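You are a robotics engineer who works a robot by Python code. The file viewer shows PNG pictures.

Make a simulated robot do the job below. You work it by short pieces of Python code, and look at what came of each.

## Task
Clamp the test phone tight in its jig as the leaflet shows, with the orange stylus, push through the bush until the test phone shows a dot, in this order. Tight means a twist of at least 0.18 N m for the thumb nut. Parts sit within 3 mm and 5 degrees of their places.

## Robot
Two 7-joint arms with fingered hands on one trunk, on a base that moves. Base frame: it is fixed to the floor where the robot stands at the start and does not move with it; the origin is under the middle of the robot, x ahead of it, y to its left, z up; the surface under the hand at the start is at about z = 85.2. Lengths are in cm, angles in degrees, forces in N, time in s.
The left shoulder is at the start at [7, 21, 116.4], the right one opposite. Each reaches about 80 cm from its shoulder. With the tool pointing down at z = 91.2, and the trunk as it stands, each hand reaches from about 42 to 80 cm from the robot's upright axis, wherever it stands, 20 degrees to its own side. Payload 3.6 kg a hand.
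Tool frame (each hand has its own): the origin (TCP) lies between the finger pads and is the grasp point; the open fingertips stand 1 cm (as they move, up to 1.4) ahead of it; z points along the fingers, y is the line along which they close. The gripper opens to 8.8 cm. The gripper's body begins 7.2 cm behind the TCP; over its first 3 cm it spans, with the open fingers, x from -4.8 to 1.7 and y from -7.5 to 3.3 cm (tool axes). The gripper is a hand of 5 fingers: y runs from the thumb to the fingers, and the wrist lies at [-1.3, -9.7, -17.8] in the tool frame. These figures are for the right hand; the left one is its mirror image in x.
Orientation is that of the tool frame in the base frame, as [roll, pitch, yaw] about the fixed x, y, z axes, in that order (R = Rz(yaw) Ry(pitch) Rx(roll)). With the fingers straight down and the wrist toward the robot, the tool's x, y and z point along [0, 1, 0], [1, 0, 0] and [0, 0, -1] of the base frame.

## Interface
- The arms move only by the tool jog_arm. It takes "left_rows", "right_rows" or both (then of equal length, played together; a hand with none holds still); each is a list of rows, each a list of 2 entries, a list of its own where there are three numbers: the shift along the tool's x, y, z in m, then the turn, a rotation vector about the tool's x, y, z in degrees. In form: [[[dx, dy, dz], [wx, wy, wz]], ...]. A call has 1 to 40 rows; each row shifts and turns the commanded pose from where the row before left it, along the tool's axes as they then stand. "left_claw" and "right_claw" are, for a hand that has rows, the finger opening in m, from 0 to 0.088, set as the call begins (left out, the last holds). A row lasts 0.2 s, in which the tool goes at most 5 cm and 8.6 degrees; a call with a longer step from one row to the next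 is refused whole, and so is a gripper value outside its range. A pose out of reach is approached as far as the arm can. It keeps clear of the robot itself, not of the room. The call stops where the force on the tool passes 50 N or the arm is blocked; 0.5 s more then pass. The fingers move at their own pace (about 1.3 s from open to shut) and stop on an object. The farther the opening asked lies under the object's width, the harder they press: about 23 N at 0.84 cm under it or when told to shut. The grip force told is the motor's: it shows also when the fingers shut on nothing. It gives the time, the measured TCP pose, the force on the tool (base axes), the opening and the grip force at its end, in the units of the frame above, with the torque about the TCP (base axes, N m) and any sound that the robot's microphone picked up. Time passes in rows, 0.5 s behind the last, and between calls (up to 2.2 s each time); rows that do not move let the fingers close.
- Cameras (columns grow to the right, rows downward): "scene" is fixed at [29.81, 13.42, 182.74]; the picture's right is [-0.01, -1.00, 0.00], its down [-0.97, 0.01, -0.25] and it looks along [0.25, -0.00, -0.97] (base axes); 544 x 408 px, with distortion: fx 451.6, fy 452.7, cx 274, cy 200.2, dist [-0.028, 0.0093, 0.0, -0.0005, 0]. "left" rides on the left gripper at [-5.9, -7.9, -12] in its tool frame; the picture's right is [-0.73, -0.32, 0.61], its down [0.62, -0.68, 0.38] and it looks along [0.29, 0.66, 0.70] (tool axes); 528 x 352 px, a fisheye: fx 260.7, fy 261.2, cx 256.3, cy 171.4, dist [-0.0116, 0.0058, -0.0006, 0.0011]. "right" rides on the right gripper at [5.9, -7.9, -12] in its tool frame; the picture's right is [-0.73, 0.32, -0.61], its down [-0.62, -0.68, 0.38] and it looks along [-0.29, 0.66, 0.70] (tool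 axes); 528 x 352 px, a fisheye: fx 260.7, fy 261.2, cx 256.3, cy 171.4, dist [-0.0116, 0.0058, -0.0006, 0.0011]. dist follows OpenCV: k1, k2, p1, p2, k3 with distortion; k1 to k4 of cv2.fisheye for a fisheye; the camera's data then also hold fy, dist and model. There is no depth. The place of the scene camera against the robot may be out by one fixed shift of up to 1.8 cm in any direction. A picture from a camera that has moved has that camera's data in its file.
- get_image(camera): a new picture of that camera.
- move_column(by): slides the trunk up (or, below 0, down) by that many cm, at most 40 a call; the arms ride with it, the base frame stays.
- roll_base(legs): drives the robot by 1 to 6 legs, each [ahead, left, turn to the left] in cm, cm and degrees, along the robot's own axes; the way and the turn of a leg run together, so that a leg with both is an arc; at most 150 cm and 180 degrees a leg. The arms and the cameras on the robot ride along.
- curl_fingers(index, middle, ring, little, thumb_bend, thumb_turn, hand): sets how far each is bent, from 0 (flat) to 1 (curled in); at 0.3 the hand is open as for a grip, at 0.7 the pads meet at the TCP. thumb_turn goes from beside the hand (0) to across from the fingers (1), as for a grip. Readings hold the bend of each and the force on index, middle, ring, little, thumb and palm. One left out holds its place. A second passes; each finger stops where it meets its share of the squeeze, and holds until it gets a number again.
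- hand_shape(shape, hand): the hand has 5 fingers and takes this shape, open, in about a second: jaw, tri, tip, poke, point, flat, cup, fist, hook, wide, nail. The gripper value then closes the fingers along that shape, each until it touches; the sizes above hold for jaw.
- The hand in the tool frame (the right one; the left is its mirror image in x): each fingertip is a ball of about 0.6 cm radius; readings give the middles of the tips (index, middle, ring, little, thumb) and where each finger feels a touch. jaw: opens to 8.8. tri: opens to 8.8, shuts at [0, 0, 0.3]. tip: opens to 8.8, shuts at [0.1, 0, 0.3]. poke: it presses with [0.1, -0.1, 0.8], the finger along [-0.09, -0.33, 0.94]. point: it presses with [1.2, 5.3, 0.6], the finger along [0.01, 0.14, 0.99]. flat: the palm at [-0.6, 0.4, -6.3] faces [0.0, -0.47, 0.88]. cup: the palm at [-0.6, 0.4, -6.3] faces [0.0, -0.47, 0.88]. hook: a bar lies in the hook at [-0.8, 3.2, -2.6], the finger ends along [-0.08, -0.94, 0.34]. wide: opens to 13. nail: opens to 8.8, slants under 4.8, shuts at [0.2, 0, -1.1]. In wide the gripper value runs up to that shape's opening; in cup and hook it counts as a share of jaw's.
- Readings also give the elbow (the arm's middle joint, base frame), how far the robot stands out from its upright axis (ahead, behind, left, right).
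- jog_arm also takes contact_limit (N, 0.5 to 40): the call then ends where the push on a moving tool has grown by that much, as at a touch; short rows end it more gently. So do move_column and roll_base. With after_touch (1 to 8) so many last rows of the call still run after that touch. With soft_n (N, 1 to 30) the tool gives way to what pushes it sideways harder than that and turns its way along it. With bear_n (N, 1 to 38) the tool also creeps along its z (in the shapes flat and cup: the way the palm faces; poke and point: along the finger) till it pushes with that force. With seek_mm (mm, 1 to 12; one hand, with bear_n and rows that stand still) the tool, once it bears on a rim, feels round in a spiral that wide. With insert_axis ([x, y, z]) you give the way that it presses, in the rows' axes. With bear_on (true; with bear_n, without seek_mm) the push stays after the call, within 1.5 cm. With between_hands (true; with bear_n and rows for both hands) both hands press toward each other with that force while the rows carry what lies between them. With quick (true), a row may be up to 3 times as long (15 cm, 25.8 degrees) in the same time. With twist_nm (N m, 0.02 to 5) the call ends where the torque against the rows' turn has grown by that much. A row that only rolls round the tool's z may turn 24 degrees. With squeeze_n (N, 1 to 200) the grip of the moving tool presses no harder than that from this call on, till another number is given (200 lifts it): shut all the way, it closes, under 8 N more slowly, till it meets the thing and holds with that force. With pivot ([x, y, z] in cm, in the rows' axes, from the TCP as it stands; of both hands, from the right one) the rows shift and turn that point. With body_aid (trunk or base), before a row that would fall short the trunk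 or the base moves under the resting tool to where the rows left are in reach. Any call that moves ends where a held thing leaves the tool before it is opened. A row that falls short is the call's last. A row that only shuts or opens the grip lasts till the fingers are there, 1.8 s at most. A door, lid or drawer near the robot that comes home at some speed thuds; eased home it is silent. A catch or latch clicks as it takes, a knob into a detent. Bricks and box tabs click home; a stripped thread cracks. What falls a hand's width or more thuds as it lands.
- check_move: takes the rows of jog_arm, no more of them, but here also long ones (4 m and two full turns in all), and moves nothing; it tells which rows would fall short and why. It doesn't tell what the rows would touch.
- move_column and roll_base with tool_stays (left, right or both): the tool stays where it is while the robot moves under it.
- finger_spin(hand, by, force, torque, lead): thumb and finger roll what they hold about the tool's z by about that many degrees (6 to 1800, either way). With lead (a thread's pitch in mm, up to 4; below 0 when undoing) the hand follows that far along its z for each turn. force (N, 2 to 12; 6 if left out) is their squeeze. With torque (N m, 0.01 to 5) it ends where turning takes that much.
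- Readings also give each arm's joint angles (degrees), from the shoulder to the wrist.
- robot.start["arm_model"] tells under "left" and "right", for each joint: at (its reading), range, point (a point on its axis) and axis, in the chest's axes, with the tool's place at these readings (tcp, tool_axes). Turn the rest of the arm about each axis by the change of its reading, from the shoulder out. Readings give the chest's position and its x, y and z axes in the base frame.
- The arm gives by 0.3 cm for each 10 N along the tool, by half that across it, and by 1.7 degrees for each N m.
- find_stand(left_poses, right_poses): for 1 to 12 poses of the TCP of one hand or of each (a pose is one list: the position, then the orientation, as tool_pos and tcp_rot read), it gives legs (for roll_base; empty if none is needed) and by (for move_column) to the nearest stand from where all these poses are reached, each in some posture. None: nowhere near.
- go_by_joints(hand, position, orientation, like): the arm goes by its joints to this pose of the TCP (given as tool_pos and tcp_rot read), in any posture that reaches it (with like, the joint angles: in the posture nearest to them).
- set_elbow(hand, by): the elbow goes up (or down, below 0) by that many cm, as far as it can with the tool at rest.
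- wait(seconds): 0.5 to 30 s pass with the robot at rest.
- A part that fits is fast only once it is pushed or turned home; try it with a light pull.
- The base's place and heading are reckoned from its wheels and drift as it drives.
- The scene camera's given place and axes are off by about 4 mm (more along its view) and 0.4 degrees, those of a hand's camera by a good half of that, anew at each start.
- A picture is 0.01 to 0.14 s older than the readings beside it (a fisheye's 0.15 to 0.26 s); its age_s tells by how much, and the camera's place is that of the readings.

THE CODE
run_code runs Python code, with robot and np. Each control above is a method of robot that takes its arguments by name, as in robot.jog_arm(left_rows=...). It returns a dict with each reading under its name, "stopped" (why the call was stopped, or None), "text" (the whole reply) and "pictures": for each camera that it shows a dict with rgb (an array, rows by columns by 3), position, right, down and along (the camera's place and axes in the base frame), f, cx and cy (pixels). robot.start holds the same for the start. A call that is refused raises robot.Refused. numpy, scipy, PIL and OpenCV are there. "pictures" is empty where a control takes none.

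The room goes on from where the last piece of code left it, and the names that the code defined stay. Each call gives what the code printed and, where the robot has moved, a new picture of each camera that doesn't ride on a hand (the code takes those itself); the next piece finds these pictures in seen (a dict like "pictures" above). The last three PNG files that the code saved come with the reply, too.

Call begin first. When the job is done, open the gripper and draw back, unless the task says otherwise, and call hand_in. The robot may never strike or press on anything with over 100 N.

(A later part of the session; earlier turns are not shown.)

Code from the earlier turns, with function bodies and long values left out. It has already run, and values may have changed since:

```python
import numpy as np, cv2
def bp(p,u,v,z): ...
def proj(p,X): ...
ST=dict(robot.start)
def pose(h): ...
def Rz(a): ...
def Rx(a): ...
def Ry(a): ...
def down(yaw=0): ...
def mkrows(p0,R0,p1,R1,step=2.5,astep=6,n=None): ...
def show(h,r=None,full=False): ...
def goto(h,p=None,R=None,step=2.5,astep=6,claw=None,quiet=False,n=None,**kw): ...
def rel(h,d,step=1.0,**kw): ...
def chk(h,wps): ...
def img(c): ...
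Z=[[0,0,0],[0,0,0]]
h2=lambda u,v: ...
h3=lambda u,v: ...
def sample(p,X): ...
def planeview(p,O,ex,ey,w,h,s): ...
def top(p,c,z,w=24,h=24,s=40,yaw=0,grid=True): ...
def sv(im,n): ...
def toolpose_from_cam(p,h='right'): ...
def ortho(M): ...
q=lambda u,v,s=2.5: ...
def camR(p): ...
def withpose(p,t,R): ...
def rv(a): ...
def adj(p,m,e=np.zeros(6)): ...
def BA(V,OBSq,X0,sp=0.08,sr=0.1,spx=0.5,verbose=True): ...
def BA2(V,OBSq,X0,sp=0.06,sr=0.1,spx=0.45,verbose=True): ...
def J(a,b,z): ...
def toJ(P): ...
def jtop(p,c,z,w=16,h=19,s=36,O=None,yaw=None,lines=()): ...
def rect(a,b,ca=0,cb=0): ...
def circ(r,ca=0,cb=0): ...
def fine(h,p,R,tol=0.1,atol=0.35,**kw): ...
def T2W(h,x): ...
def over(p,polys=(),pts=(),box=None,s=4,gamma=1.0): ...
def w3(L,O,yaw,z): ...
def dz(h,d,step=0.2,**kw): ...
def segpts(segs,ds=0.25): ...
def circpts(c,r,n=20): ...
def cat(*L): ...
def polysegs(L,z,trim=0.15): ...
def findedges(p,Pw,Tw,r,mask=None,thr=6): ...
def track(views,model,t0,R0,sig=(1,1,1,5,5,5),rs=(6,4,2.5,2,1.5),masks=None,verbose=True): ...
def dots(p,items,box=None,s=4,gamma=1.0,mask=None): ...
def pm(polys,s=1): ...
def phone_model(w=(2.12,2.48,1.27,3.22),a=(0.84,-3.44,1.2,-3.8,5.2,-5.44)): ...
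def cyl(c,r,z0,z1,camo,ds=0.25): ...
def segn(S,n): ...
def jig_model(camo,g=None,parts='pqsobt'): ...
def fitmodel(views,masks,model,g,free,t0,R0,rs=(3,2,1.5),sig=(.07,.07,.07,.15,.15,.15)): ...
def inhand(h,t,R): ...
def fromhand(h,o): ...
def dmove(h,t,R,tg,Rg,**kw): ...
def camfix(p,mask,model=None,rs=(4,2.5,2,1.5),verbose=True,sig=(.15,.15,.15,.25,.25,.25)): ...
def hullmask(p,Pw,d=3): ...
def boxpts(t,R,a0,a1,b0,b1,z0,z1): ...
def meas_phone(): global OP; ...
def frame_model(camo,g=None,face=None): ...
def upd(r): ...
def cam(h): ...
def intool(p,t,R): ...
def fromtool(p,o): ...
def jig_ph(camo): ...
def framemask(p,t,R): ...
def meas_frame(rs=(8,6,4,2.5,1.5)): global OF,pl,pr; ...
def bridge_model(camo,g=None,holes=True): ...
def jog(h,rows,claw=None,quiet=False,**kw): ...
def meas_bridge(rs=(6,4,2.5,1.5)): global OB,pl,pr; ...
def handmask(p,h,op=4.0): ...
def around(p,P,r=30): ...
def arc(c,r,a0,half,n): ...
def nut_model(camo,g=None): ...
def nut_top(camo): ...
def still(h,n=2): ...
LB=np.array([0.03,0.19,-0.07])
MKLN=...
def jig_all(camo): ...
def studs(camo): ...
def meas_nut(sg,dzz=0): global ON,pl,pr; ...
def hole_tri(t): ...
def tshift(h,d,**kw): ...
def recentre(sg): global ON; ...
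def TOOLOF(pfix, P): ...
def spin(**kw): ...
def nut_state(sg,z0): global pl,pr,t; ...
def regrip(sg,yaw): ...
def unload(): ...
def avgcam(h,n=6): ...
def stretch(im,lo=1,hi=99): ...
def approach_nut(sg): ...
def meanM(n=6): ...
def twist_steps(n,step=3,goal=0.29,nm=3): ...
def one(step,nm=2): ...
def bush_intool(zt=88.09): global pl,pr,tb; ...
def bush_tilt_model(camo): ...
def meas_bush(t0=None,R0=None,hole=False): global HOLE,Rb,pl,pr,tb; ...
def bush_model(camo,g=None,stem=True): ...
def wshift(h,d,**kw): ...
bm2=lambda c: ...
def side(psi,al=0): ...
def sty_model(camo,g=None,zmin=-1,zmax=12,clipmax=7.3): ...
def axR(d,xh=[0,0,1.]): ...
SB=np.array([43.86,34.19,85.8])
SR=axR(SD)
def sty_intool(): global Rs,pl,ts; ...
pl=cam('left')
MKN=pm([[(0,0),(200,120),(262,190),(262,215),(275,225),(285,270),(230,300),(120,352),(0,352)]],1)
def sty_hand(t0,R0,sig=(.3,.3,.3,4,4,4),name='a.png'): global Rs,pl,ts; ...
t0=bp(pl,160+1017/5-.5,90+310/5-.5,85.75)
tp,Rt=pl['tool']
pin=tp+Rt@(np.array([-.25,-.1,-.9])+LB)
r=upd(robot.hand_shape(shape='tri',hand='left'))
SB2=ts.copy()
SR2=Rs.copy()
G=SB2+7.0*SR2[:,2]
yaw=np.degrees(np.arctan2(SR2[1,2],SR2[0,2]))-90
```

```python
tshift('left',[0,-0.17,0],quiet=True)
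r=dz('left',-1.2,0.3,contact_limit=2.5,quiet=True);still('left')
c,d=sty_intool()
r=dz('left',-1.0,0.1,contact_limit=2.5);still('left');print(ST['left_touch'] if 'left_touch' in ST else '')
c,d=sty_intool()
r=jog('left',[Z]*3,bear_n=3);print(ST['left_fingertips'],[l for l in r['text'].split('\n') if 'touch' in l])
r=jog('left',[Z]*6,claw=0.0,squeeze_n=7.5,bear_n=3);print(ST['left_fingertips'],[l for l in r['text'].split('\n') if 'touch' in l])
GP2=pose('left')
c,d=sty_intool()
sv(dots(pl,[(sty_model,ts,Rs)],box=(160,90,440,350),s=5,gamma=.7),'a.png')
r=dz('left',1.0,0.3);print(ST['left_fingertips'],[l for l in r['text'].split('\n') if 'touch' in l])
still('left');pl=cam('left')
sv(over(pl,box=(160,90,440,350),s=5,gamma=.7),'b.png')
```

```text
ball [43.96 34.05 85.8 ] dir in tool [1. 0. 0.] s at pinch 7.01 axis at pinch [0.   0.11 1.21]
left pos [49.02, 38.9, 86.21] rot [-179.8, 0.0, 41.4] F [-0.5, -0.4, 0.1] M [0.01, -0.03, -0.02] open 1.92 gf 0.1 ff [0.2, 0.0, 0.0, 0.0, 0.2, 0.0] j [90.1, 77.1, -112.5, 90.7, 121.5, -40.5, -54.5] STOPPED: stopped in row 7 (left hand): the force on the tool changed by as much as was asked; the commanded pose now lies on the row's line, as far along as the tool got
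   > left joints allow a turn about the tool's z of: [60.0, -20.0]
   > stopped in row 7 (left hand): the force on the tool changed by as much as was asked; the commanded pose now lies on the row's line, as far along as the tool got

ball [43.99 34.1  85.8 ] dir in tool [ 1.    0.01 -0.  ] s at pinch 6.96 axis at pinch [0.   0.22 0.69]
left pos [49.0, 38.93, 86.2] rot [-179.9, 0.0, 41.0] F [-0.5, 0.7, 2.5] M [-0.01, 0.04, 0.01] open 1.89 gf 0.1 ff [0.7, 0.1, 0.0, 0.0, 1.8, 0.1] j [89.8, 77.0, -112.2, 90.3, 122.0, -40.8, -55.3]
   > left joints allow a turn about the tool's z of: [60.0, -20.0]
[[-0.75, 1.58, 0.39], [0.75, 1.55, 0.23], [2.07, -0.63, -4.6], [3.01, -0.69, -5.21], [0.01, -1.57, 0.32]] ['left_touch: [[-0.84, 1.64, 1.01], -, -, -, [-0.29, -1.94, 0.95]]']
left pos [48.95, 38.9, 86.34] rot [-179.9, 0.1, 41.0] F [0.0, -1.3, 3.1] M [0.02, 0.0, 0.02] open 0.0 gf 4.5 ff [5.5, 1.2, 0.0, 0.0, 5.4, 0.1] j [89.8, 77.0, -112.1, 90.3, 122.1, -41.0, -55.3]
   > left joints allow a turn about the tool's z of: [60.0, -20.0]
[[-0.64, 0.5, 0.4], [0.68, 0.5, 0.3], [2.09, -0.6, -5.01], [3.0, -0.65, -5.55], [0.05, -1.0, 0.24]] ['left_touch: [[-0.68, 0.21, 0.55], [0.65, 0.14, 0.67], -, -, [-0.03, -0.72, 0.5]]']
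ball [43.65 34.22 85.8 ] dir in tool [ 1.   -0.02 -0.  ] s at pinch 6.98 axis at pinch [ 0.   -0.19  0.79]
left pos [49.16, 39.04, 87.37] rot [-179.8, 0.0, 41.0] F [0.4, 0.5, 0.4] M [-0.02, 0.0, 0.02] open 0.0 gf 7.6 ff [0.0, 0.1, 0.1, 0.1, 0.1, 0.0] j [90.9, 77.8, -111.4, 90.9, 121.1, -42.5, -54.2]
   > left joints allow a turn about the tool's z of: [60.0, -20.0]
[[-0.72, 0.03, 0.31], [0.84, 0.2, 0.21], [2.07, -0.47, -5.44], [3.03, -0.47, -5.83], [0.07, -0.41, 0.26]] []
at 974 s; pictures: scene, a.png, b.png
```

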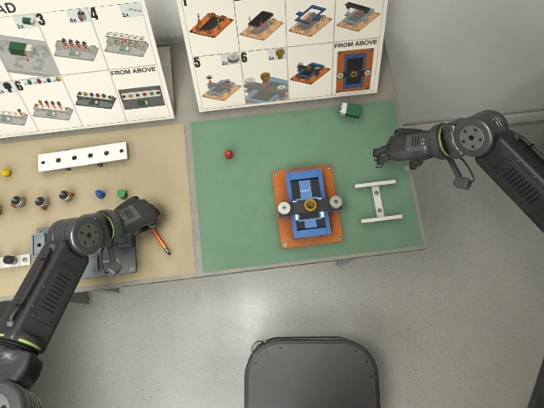

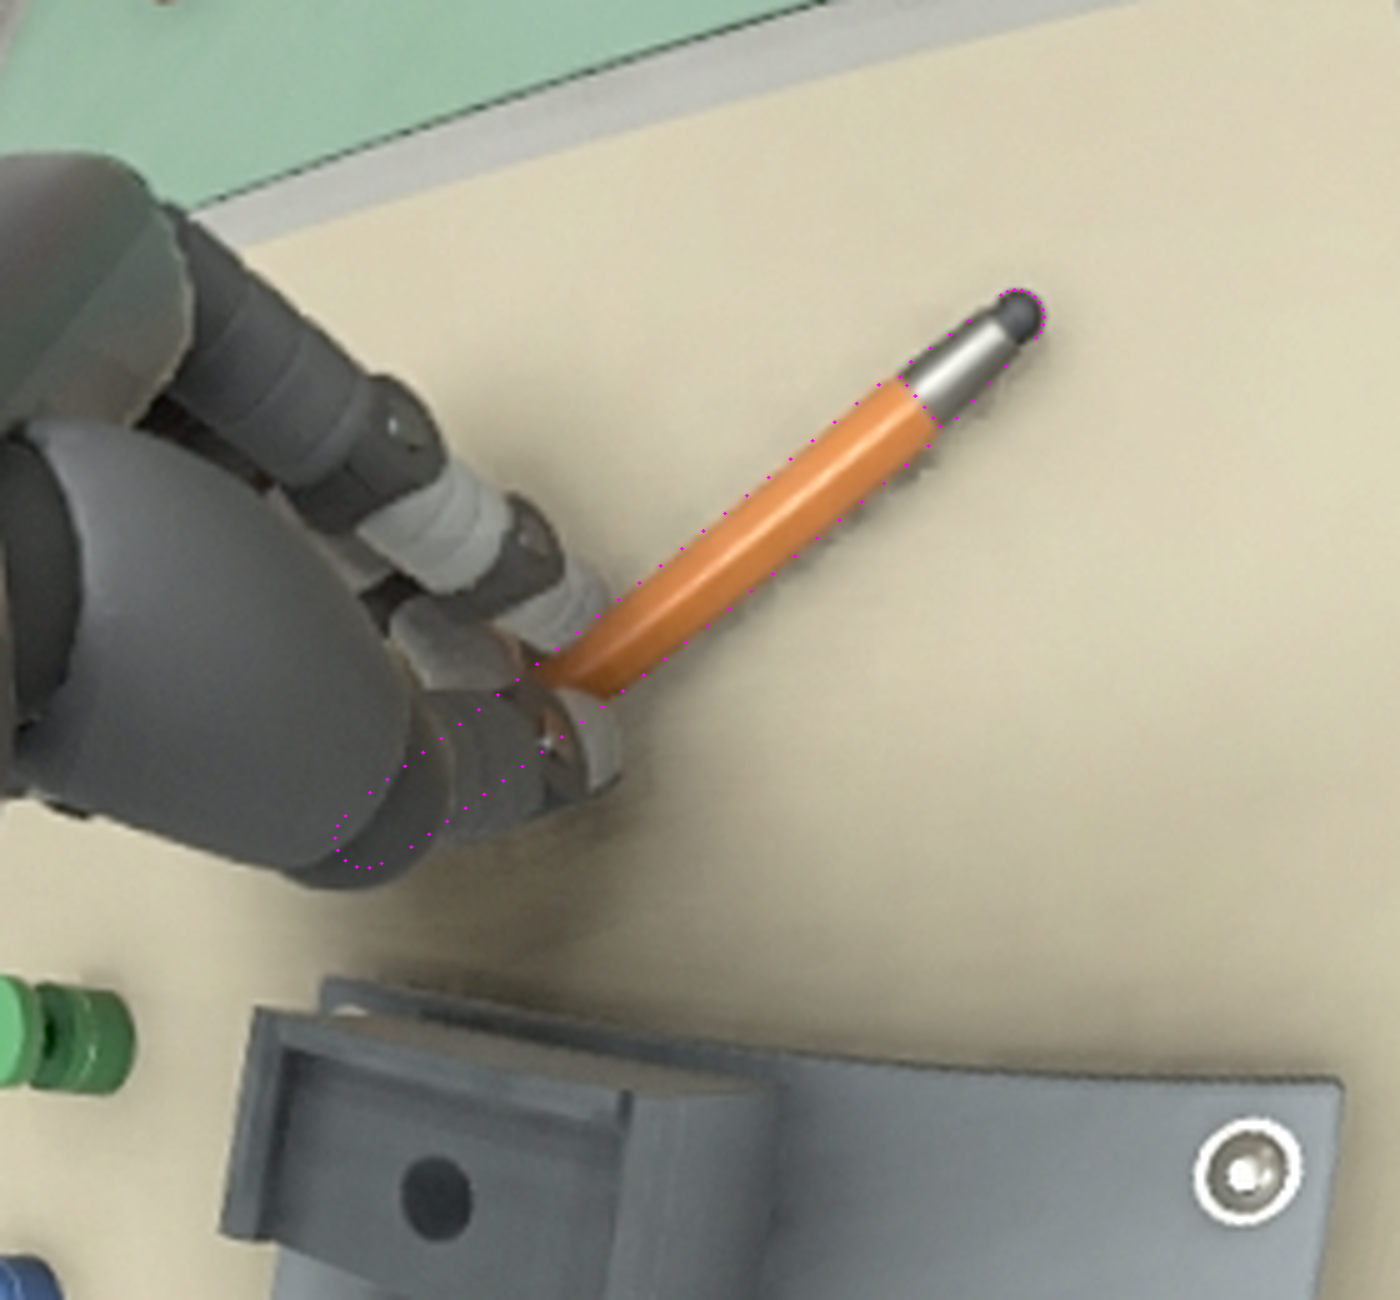

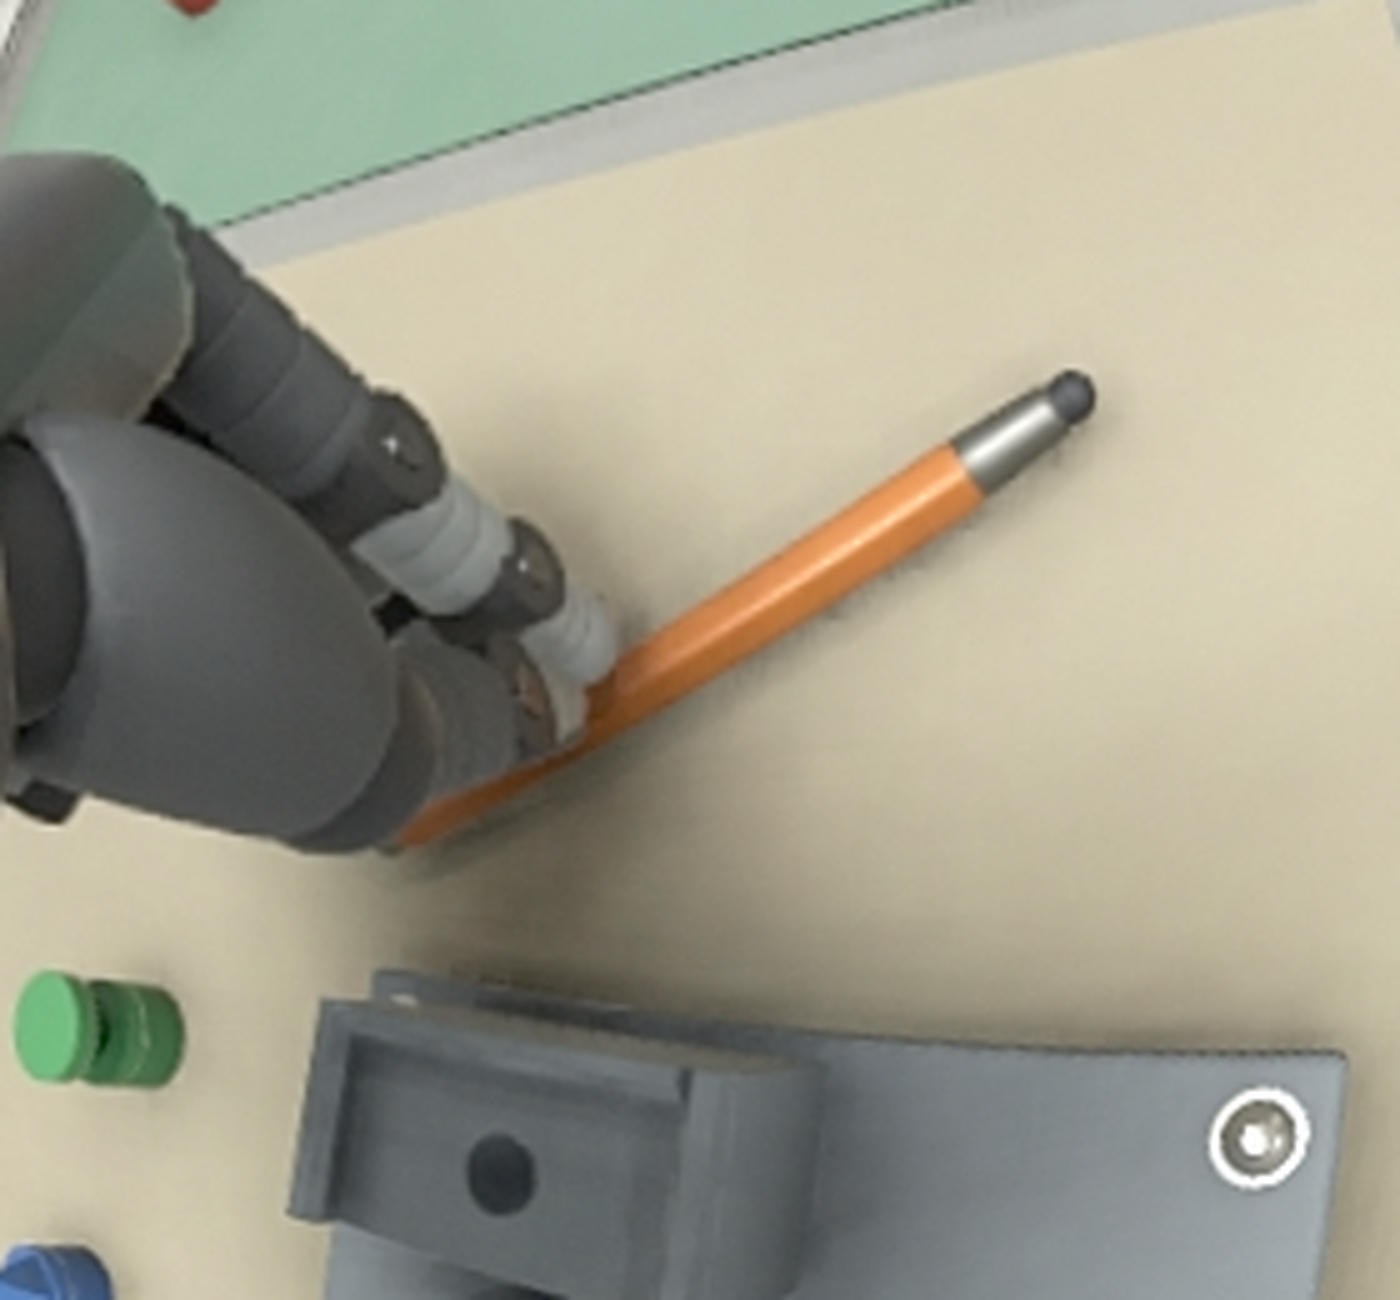

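```python
dz('left',6.0,1,quiet=True)
r=upd(robot.hand_shape(shape='nail',hand='left'))
jog('left',[Z]*6,claw=0.021,quiet=True)
fine('left',np.array([49.0,38.8,87.6]),down(-48.5),step=.8,contact_limit=3);still('left')
pl=cam('left')
ts,Rs=track([pl],lambda c:sty_model(c,zmax=6),SB,SR,sig=(.5,.5,.02,.02,.02,4),masks=[MKLN],rs=(7,5,3,2,1.5))
a,A=intool(pl,ts,Rs);a=a-LB;d=A[:,2];s=-a[0]/d[0];print(d,s,a+s*d)
sv(dots(pl,[(sty_model,ts,Rs)],box=(160,90,440,350),s=5,gamma=.7),'a.png')
print(np.abs(side(41.5,90)-down(-48.5)).max())
r=chk('left',[([48,38,88.5],side(41.5,90)),([44,34.2,92.5],side(41.5,35)),([46,25,95],side(10,35)),([52.3,5,101],side(0,35)),([52.3,5,94],side(0,35))])
```

```text
left pos [48.97, 38.8, 87.59] rot [179.8, -0.2, 41.5] F [-0.5, -0.3, 0.1] M [0.04, 0.02, 0.03] open 2.18 gf 0.1 ff [0.0, 0.0, 0.0, 0.0, 0.0, 0.1] j [88.4, 78.6, -108.0, 92.2, 119.2, -42.5, -52.4]
   > left joints allow a turn about the tool's z of: [60.0, -20.0]
  fit t [43.43 34.48 85.8 ] rpy [   0.12  -90.   -142.87] n 21 med px 0.39 sd [0.05 0.04 0.02 0.02 0.02 0.69]
[1.   0.08 0.  ] 7.009787882242935 [0.   0.05 1.85]
2.220446049250313e-16
every row is in reach
left fingertips at the last pose, as now bent (base frame): [[51.5, 3.3, 94.4], [49.8, 5.3, 96.9], [49.9, 5.6, 98.3], [50.0, 5.7, 99.5], [51.4, 6.7, 94.6]]
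at 985 s; pictures: scene, a.png
```

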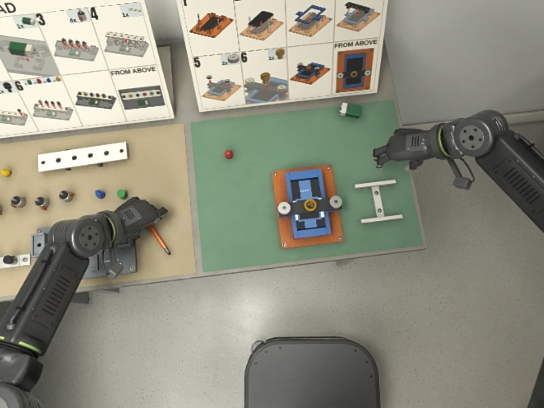

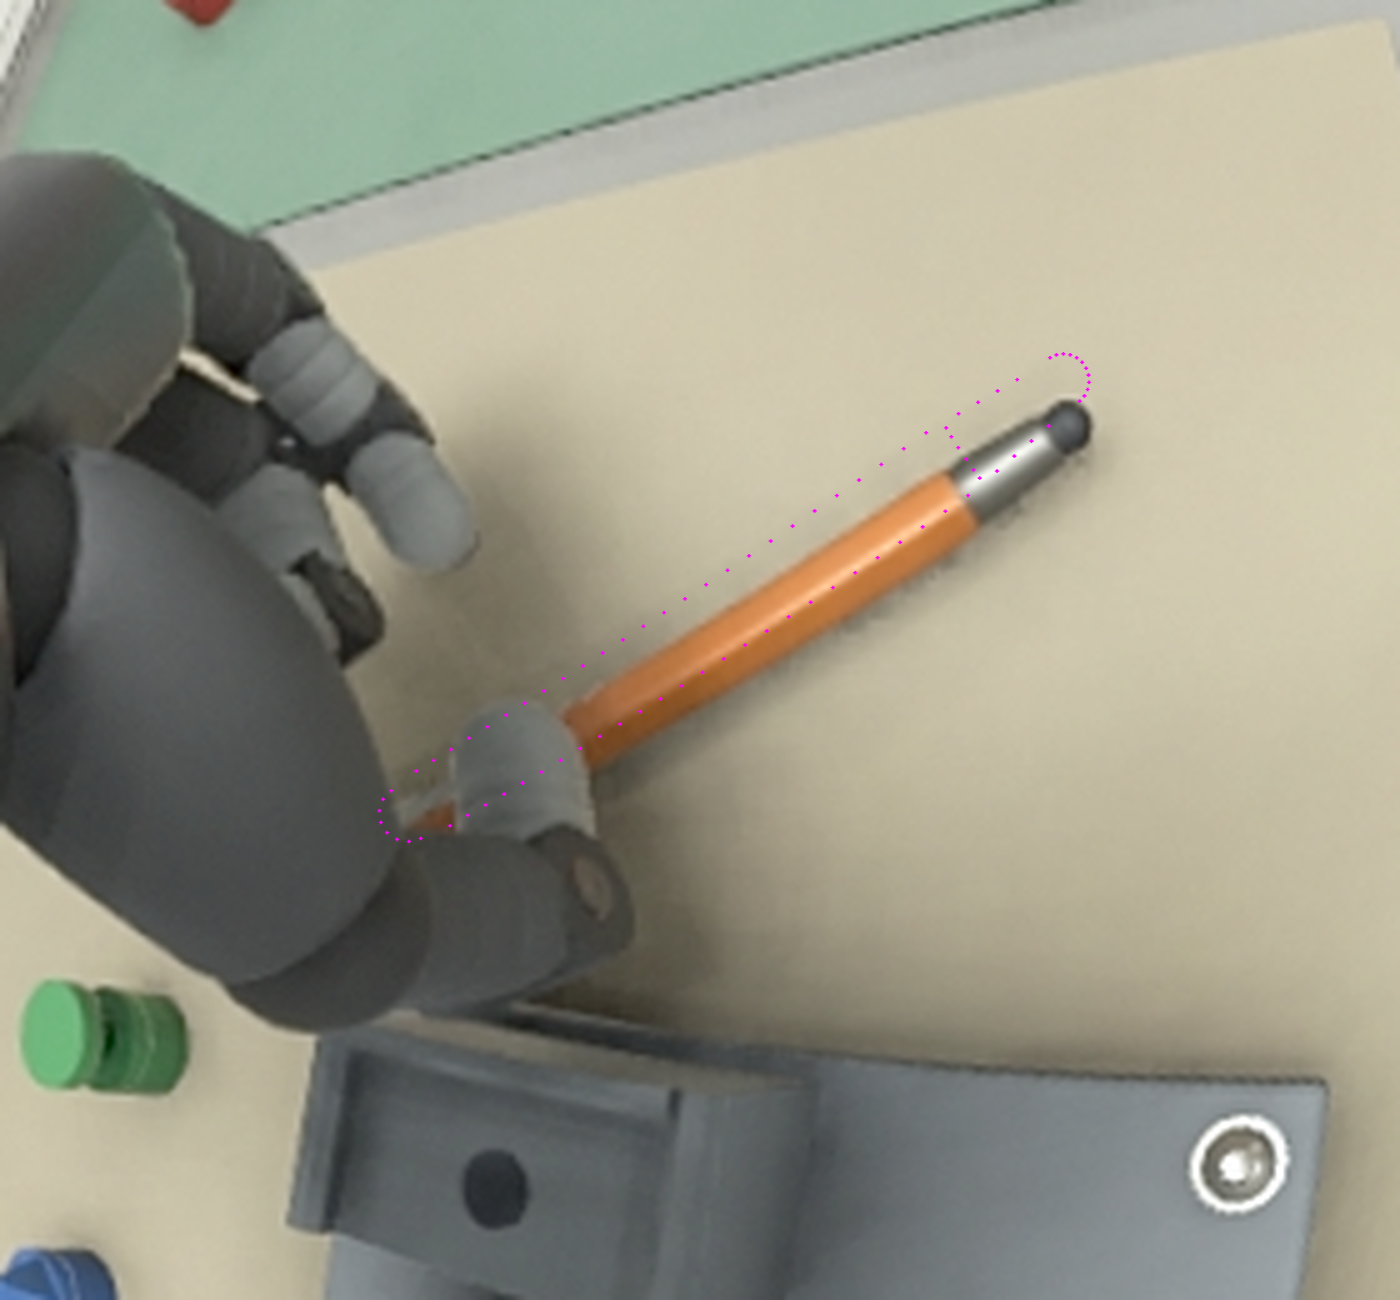

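```python
t0=bp(pl,160+1066/5-.5,90+428/5-.5,85.8);t1=bp(pl,160+590/5-.5,90+738/5-.5,85.8)
SB2,SR2=track([pl],lambda c:sty_model(c,zmax=6),t0,axR(t1-t0),sig=(.3,.3,.02,.02,.02,2),masks=[MKLN],rs=(3,2,1.5))
hd=np.degrees(np.arctan2(SR2[1,2],SR2[0,2]));print(SB2,hd)
def sty_intool():
    global pl,ts,Rs
    pl=cam('left')
    ts,Rs=track([pl],lambda c:sty_model(c,zmax=6),SB2,SR2,sig=(.3,.3,.02,.02,.02,1),masks=[MKLN],rs=(4,3,2,1.5),verbose=False)
    a,A=intool(pl,ts,Rs);a=a-LB;d=A[:,2];s=-a[0]/d[0];c=a+s*d
    print('ball',ts,'dir in tool',d,'s at pinch %.2f'%s,'axis at pinch',c)
    sv(dots(pl,[(sty_model,ts,Rs)],box=(160,90,440,350),s=5,gamma=.7),'a.png')
    return c,d
G=SB2+7.0*SR2[:,2]
fine('left',np.array([G[0],G[1],86.8]),down(hd-90),step=.4,contact_limit=3);still('left')
c,d=sty_intool()
tshift('left',[0,c[1]+0.05,0],quiet=True)
dz('left',-1.3,0.3,contact_limit=2.5,quiet=True);still('left')
c,d=sty_intool()
```

```text
fit t [43.34 35.07 85.8 ] rpy [179.4  -90.    36.74] n 52 med px 0.11 sd [0.02 0.02 0.02 0.02 0.02 0.3 ]
[43.34 35.07 85.8 ] 36.1407726916298
left pos [48.95, 39.12, 86.92] rot [-180.0, 0.2, 36.1] F [-0.2, 0.5, 1.1] M [-0.01, 0.03, -0.01] open 2.18 gf 0.1 ff [0.0, 0.1, 0.0, 0.0, 0.0, 0.0] j [88.8, 76.3, -110.1, 87.8, 125.5, -45.3, -62.2]
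   > left joints allow a turn about the tool's z of: [50.0, -30.0]
ball [43.37 34.95 85.8 ] dir in tool [ 1.    0.01 -0.01] s at pinch 6.98 axis at pinch [ 0.   -0.12  1.2 ]
left pos [48.93, 39.32, 85.86] rot [-179.9, 0.1, 36.2] F [0.6, -1.9, -0.4] M [0.07, -0.02, 0.02] open 2.14 gf 0.0 ff [0.0, 0.0, 0.0, 0.0, 2.1, 0.0] j [87.0, 76.0, -109.8, 86.9, 126.3, -44.3, -63.7] STOPPED: stopped in row 5 (left hand): the force on the tool changed by as much as was asked; the commanded pose now lies on the row's line, as far along as the tool got
   > left joints allow a turn about the tool's z of: [50.0, -20.0]
   > stopped in row 5 (left hand): the force on the tool changed by as much as was asked; the commanded pose now lies on the row's line, as far along as the tool got
ball [43.34 34.91 85.8 ] dir in tool [ 1.    0.01 -0.  ] s at pinch 7.03 axis at pinch [0.   0.09 0.2 ]
at 990 s; pictures: scene, a.png
```

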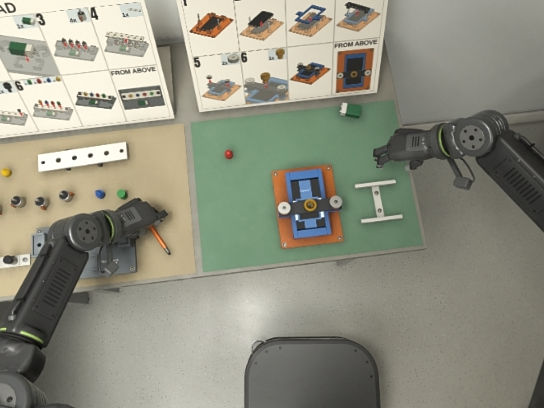

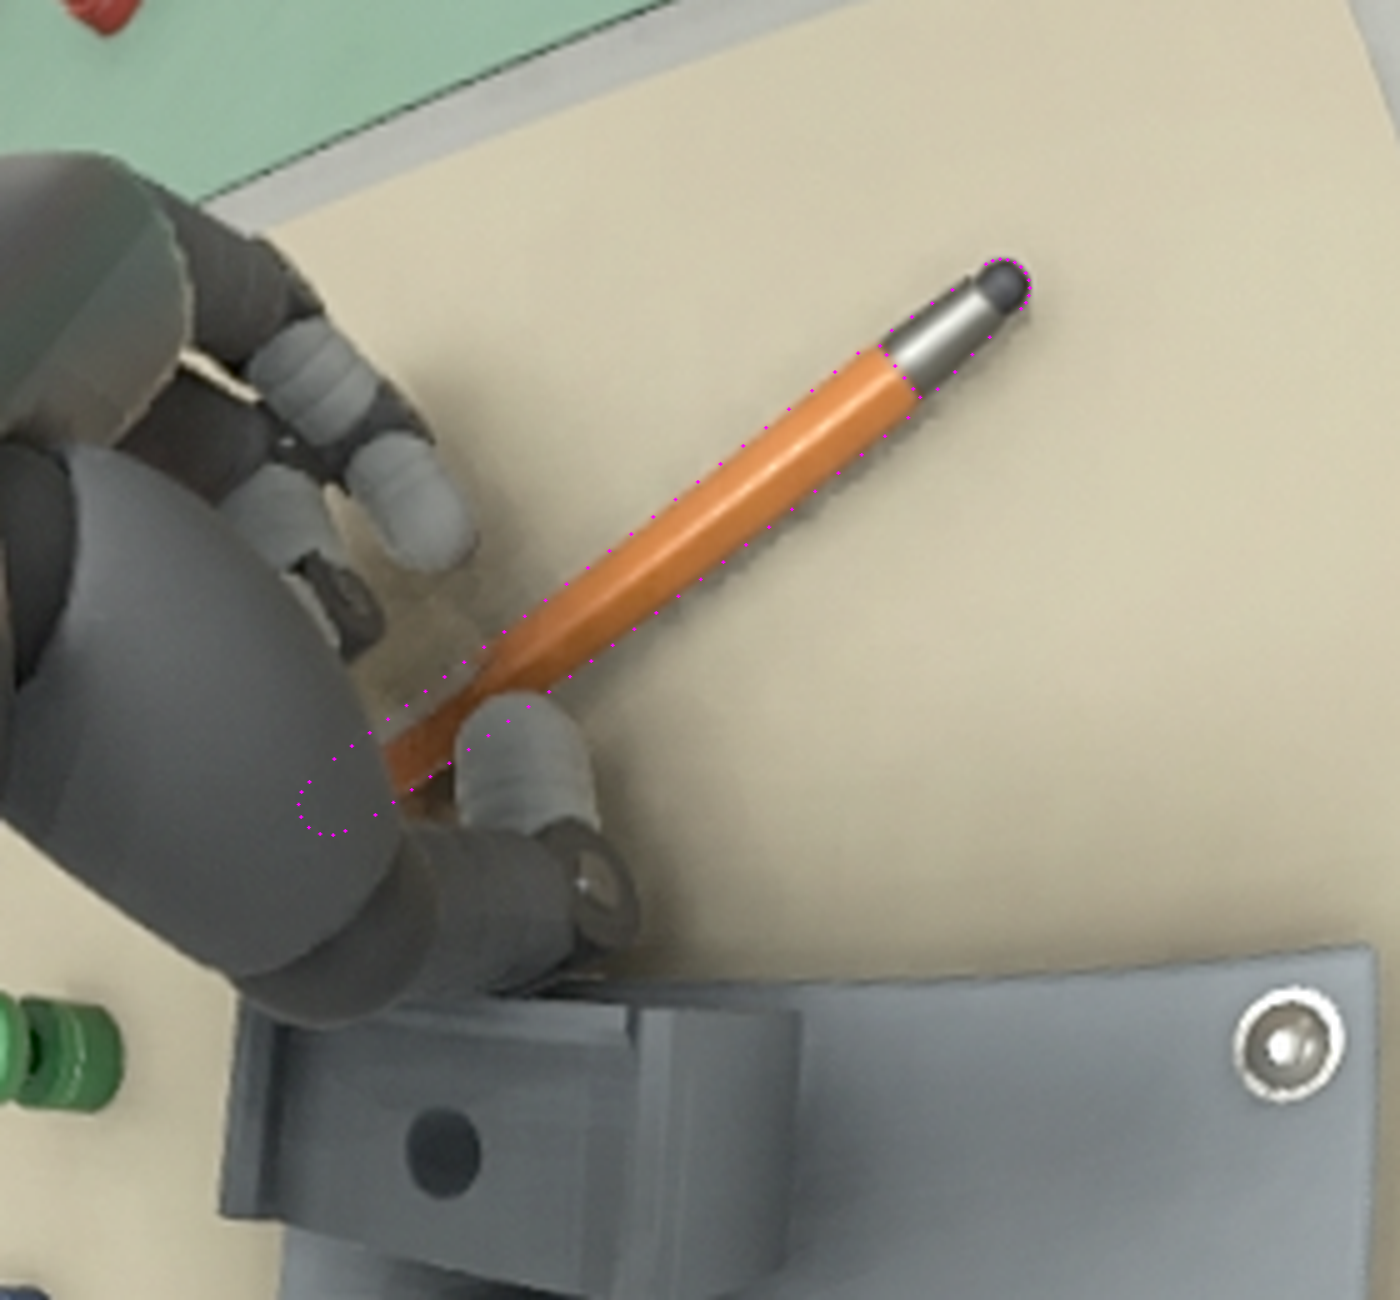

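```python
tshift('left',[0,0.15,-0.6],quiet=True)
jog('left',[Z]*3,claw=0.0175,quiet=True)
tshift('left',[-0.8,0.05,0],quiet=True);still('left');print(ST['left_opening'],ST['left_finger forces'])
c,d=sty_intool()
tshift('left',[0,c[1]+0.12,0],quiet=True)
r=dz('left',-(c[2]+0.3),0.15,contact_limit=2,quiet=True);still('left');print(ST['left_finger forces'])
c,d=sty_intool()
if not r['stopped']:
    r=dz('left',-0.8,0.1,contact_limit=2);print(ST['left_fingertips'],[l for l in r['text'].split('\n') if 'touch' in l]);still('left')
    c,d=sty_intool()
```

```text
1.75 [0.1, 0.1, 0.1, 0.1, 0.0, 0.0]
ball [43.35 35.08 85.8 ] dir in tool [ 1.    0.   -0.01] s at pinch 6.23 axis at pinch [ 0.   -0.24  0.76]
[0.0, 0.1, 0.0, 0.0, 0.1, 0.0]
ball [43.36 34.95 85.8 ] dir in tool [ 1.    0.01 -0.01] s at pinch 6.29 axis at pinch [ 0.    0.05 -0.2 ]
left pos [48.37, 38.64, 84.65] rot [-180.0, 0.2, 36.1] F [-0.2, -0.5, 0.4] M [-0.02, 0.0, 0.03] open 1.77 gf 0.0 ff [1.4, 0.1, 0.0, 0.1, 0.0, 0.0] j [85.0, 76.1, -109.5, 88.3, 125.8, -42.2, -63.5]
   > left joints allow a turn about the tool's z of: [60.0, -20.0]
[[-0.12, 1.48, -0.94], [0.71, -0.33, -3.99], [2.04, -0.59, -4.74], [2.98, -0.66, -5.23], [-0.21, -1.62, -1.18]] ['left_touch: [[-0.47, 1.24, -0.38], -, -, -, -]']
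ball [43.38 35.03 85.8 ] dir in tool [ 1.    0.01 -0.01] s at pinch 6.23 axis at pinch [ 0.   -0.16 -0.94]
at 999 s; pictures: scene, a.png
```

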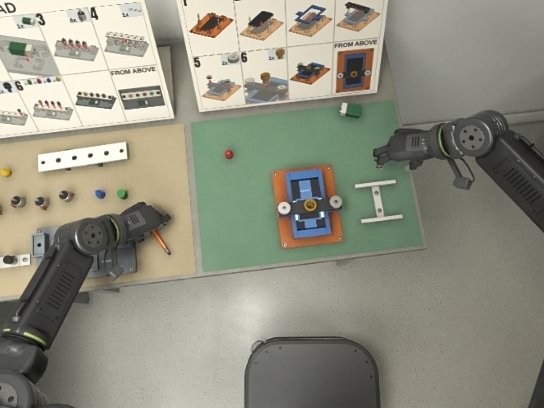

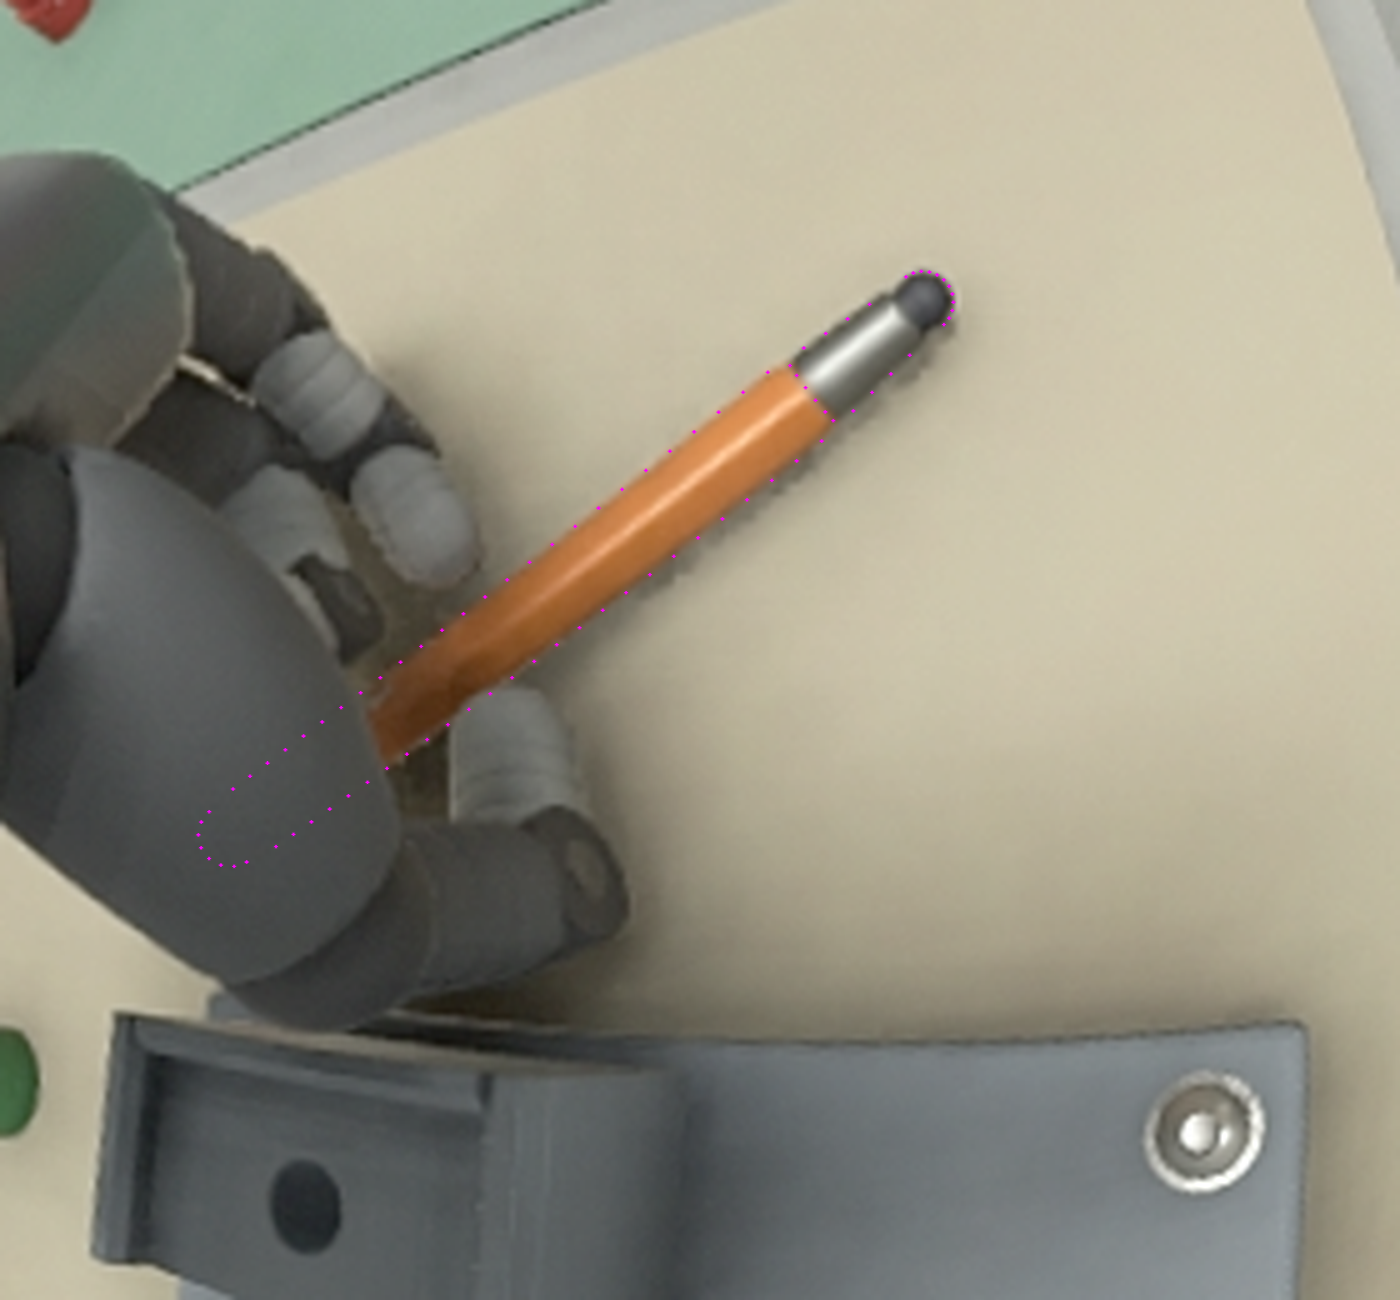

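```python
tl=lambda r:[l for l in r['text'].split('\n') if 'touch' in l]
r=jog('left',[Z]*3,bear_n=4);print(ST['left_fingertips'],tl(r))
r=jog('left',[Z]*5,claw=0.0,squeeze_n=5,bear_n=4);print(ST['left_fingertips'],tl(r))
GP2=pose('left')
c,d=sty_intool()
r=dz('left',1.0,0.5);print(ST['left_fingertips'],tl(r))
still('left');pl=cam('left')
sv(over(pl,box=(160,90,440,350),s=5,gamma=.7),'b.png')
```

```text
left pos [48.51, 38.56, 84.68] rot [179.9, 0.2, 36.2] F [0.5, 0.5, 2.9] M [-0.02, 0.0, 0.02] open 1.78 gf 0.1 ff [3.1, 0.1, 0.1, 0.1, 0.0, 0.0] j [84.9, 76.0, -109.4, 88.2, 126.0, -42.2, -63.7]
   > left joints allow a turn about the tool's z of: [60.0, -20.0]
[[-0.13, 1.51, -1.06], [0.71, -0.33, -3.99], [2.04, -0.59, -4.74], [2.98, -0.66, -5.23], [-0.21, -1.62, -1.18]] ['left_touch: [[-0.5, 1.06, -0.59], -, -, -, -]']
left pos [48.5, 38.56, 84.63] rot [-180.0, 0.2, 36.1] F [0.1, -0.6, 2.9] M [0.0, 0.01, -0.03] open 0.71 gf 4.8 ff [5.2, 0.0, 0.0, 0.1, 3.3, 0.0] j [84.8, 75.9, -109.3, 88.1, 126.1, -42.1, -63.8]
   > left joints allow a turn about the tool's z of: [60.0, -20.0]
[[-0.32, 0.73, -1.08], [0.67, -0.28, -4.71], [2.17, -0.59, -5.12], [3.01, -0.68, -5.66], [-0.25, -1.1, -1.21]] ['left_touch: [[-0.43, 0.58, -0.83], -, -, -, [-0.23, -0.54, -1.06]]']
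ball [43.13 35.13 85.8 ] dir in tool [ 1.    0.03 -0.01] s at pinch 6.26 axis at pinch [ 0.   -0.11 -0.97]
left pos [48.38, 38.66, 85.44] rot [-180.0, 0.2, 36.1] F [0.0, -0.1, -0.3] M [-0.01, 0.03, 0.0] open 0.43 gf 5.2 ff [3.4, 0.0, 0.0, 0.0, 3.3, 0.0] j [85.7, 76.6, -108.9, 89.0, 124.9, -43.1, -62.3]
   > left joints allow a turn about the tool's z of: [60.0, -20.0]
[[-0.32, 0.71, -1.02], [0.71, -0.21, -4.78], [2.12, -0.52, -5.32], [3.06, -0.62, -5.83], [-0.19, -0.97, -1.17]] ['left_touch: [[-0.08, 0.19, -0.7], -, -, -, [-0.09, -0.63, -0.76]]']
at 1003 s; pictures: scene, a.png, b.png
```

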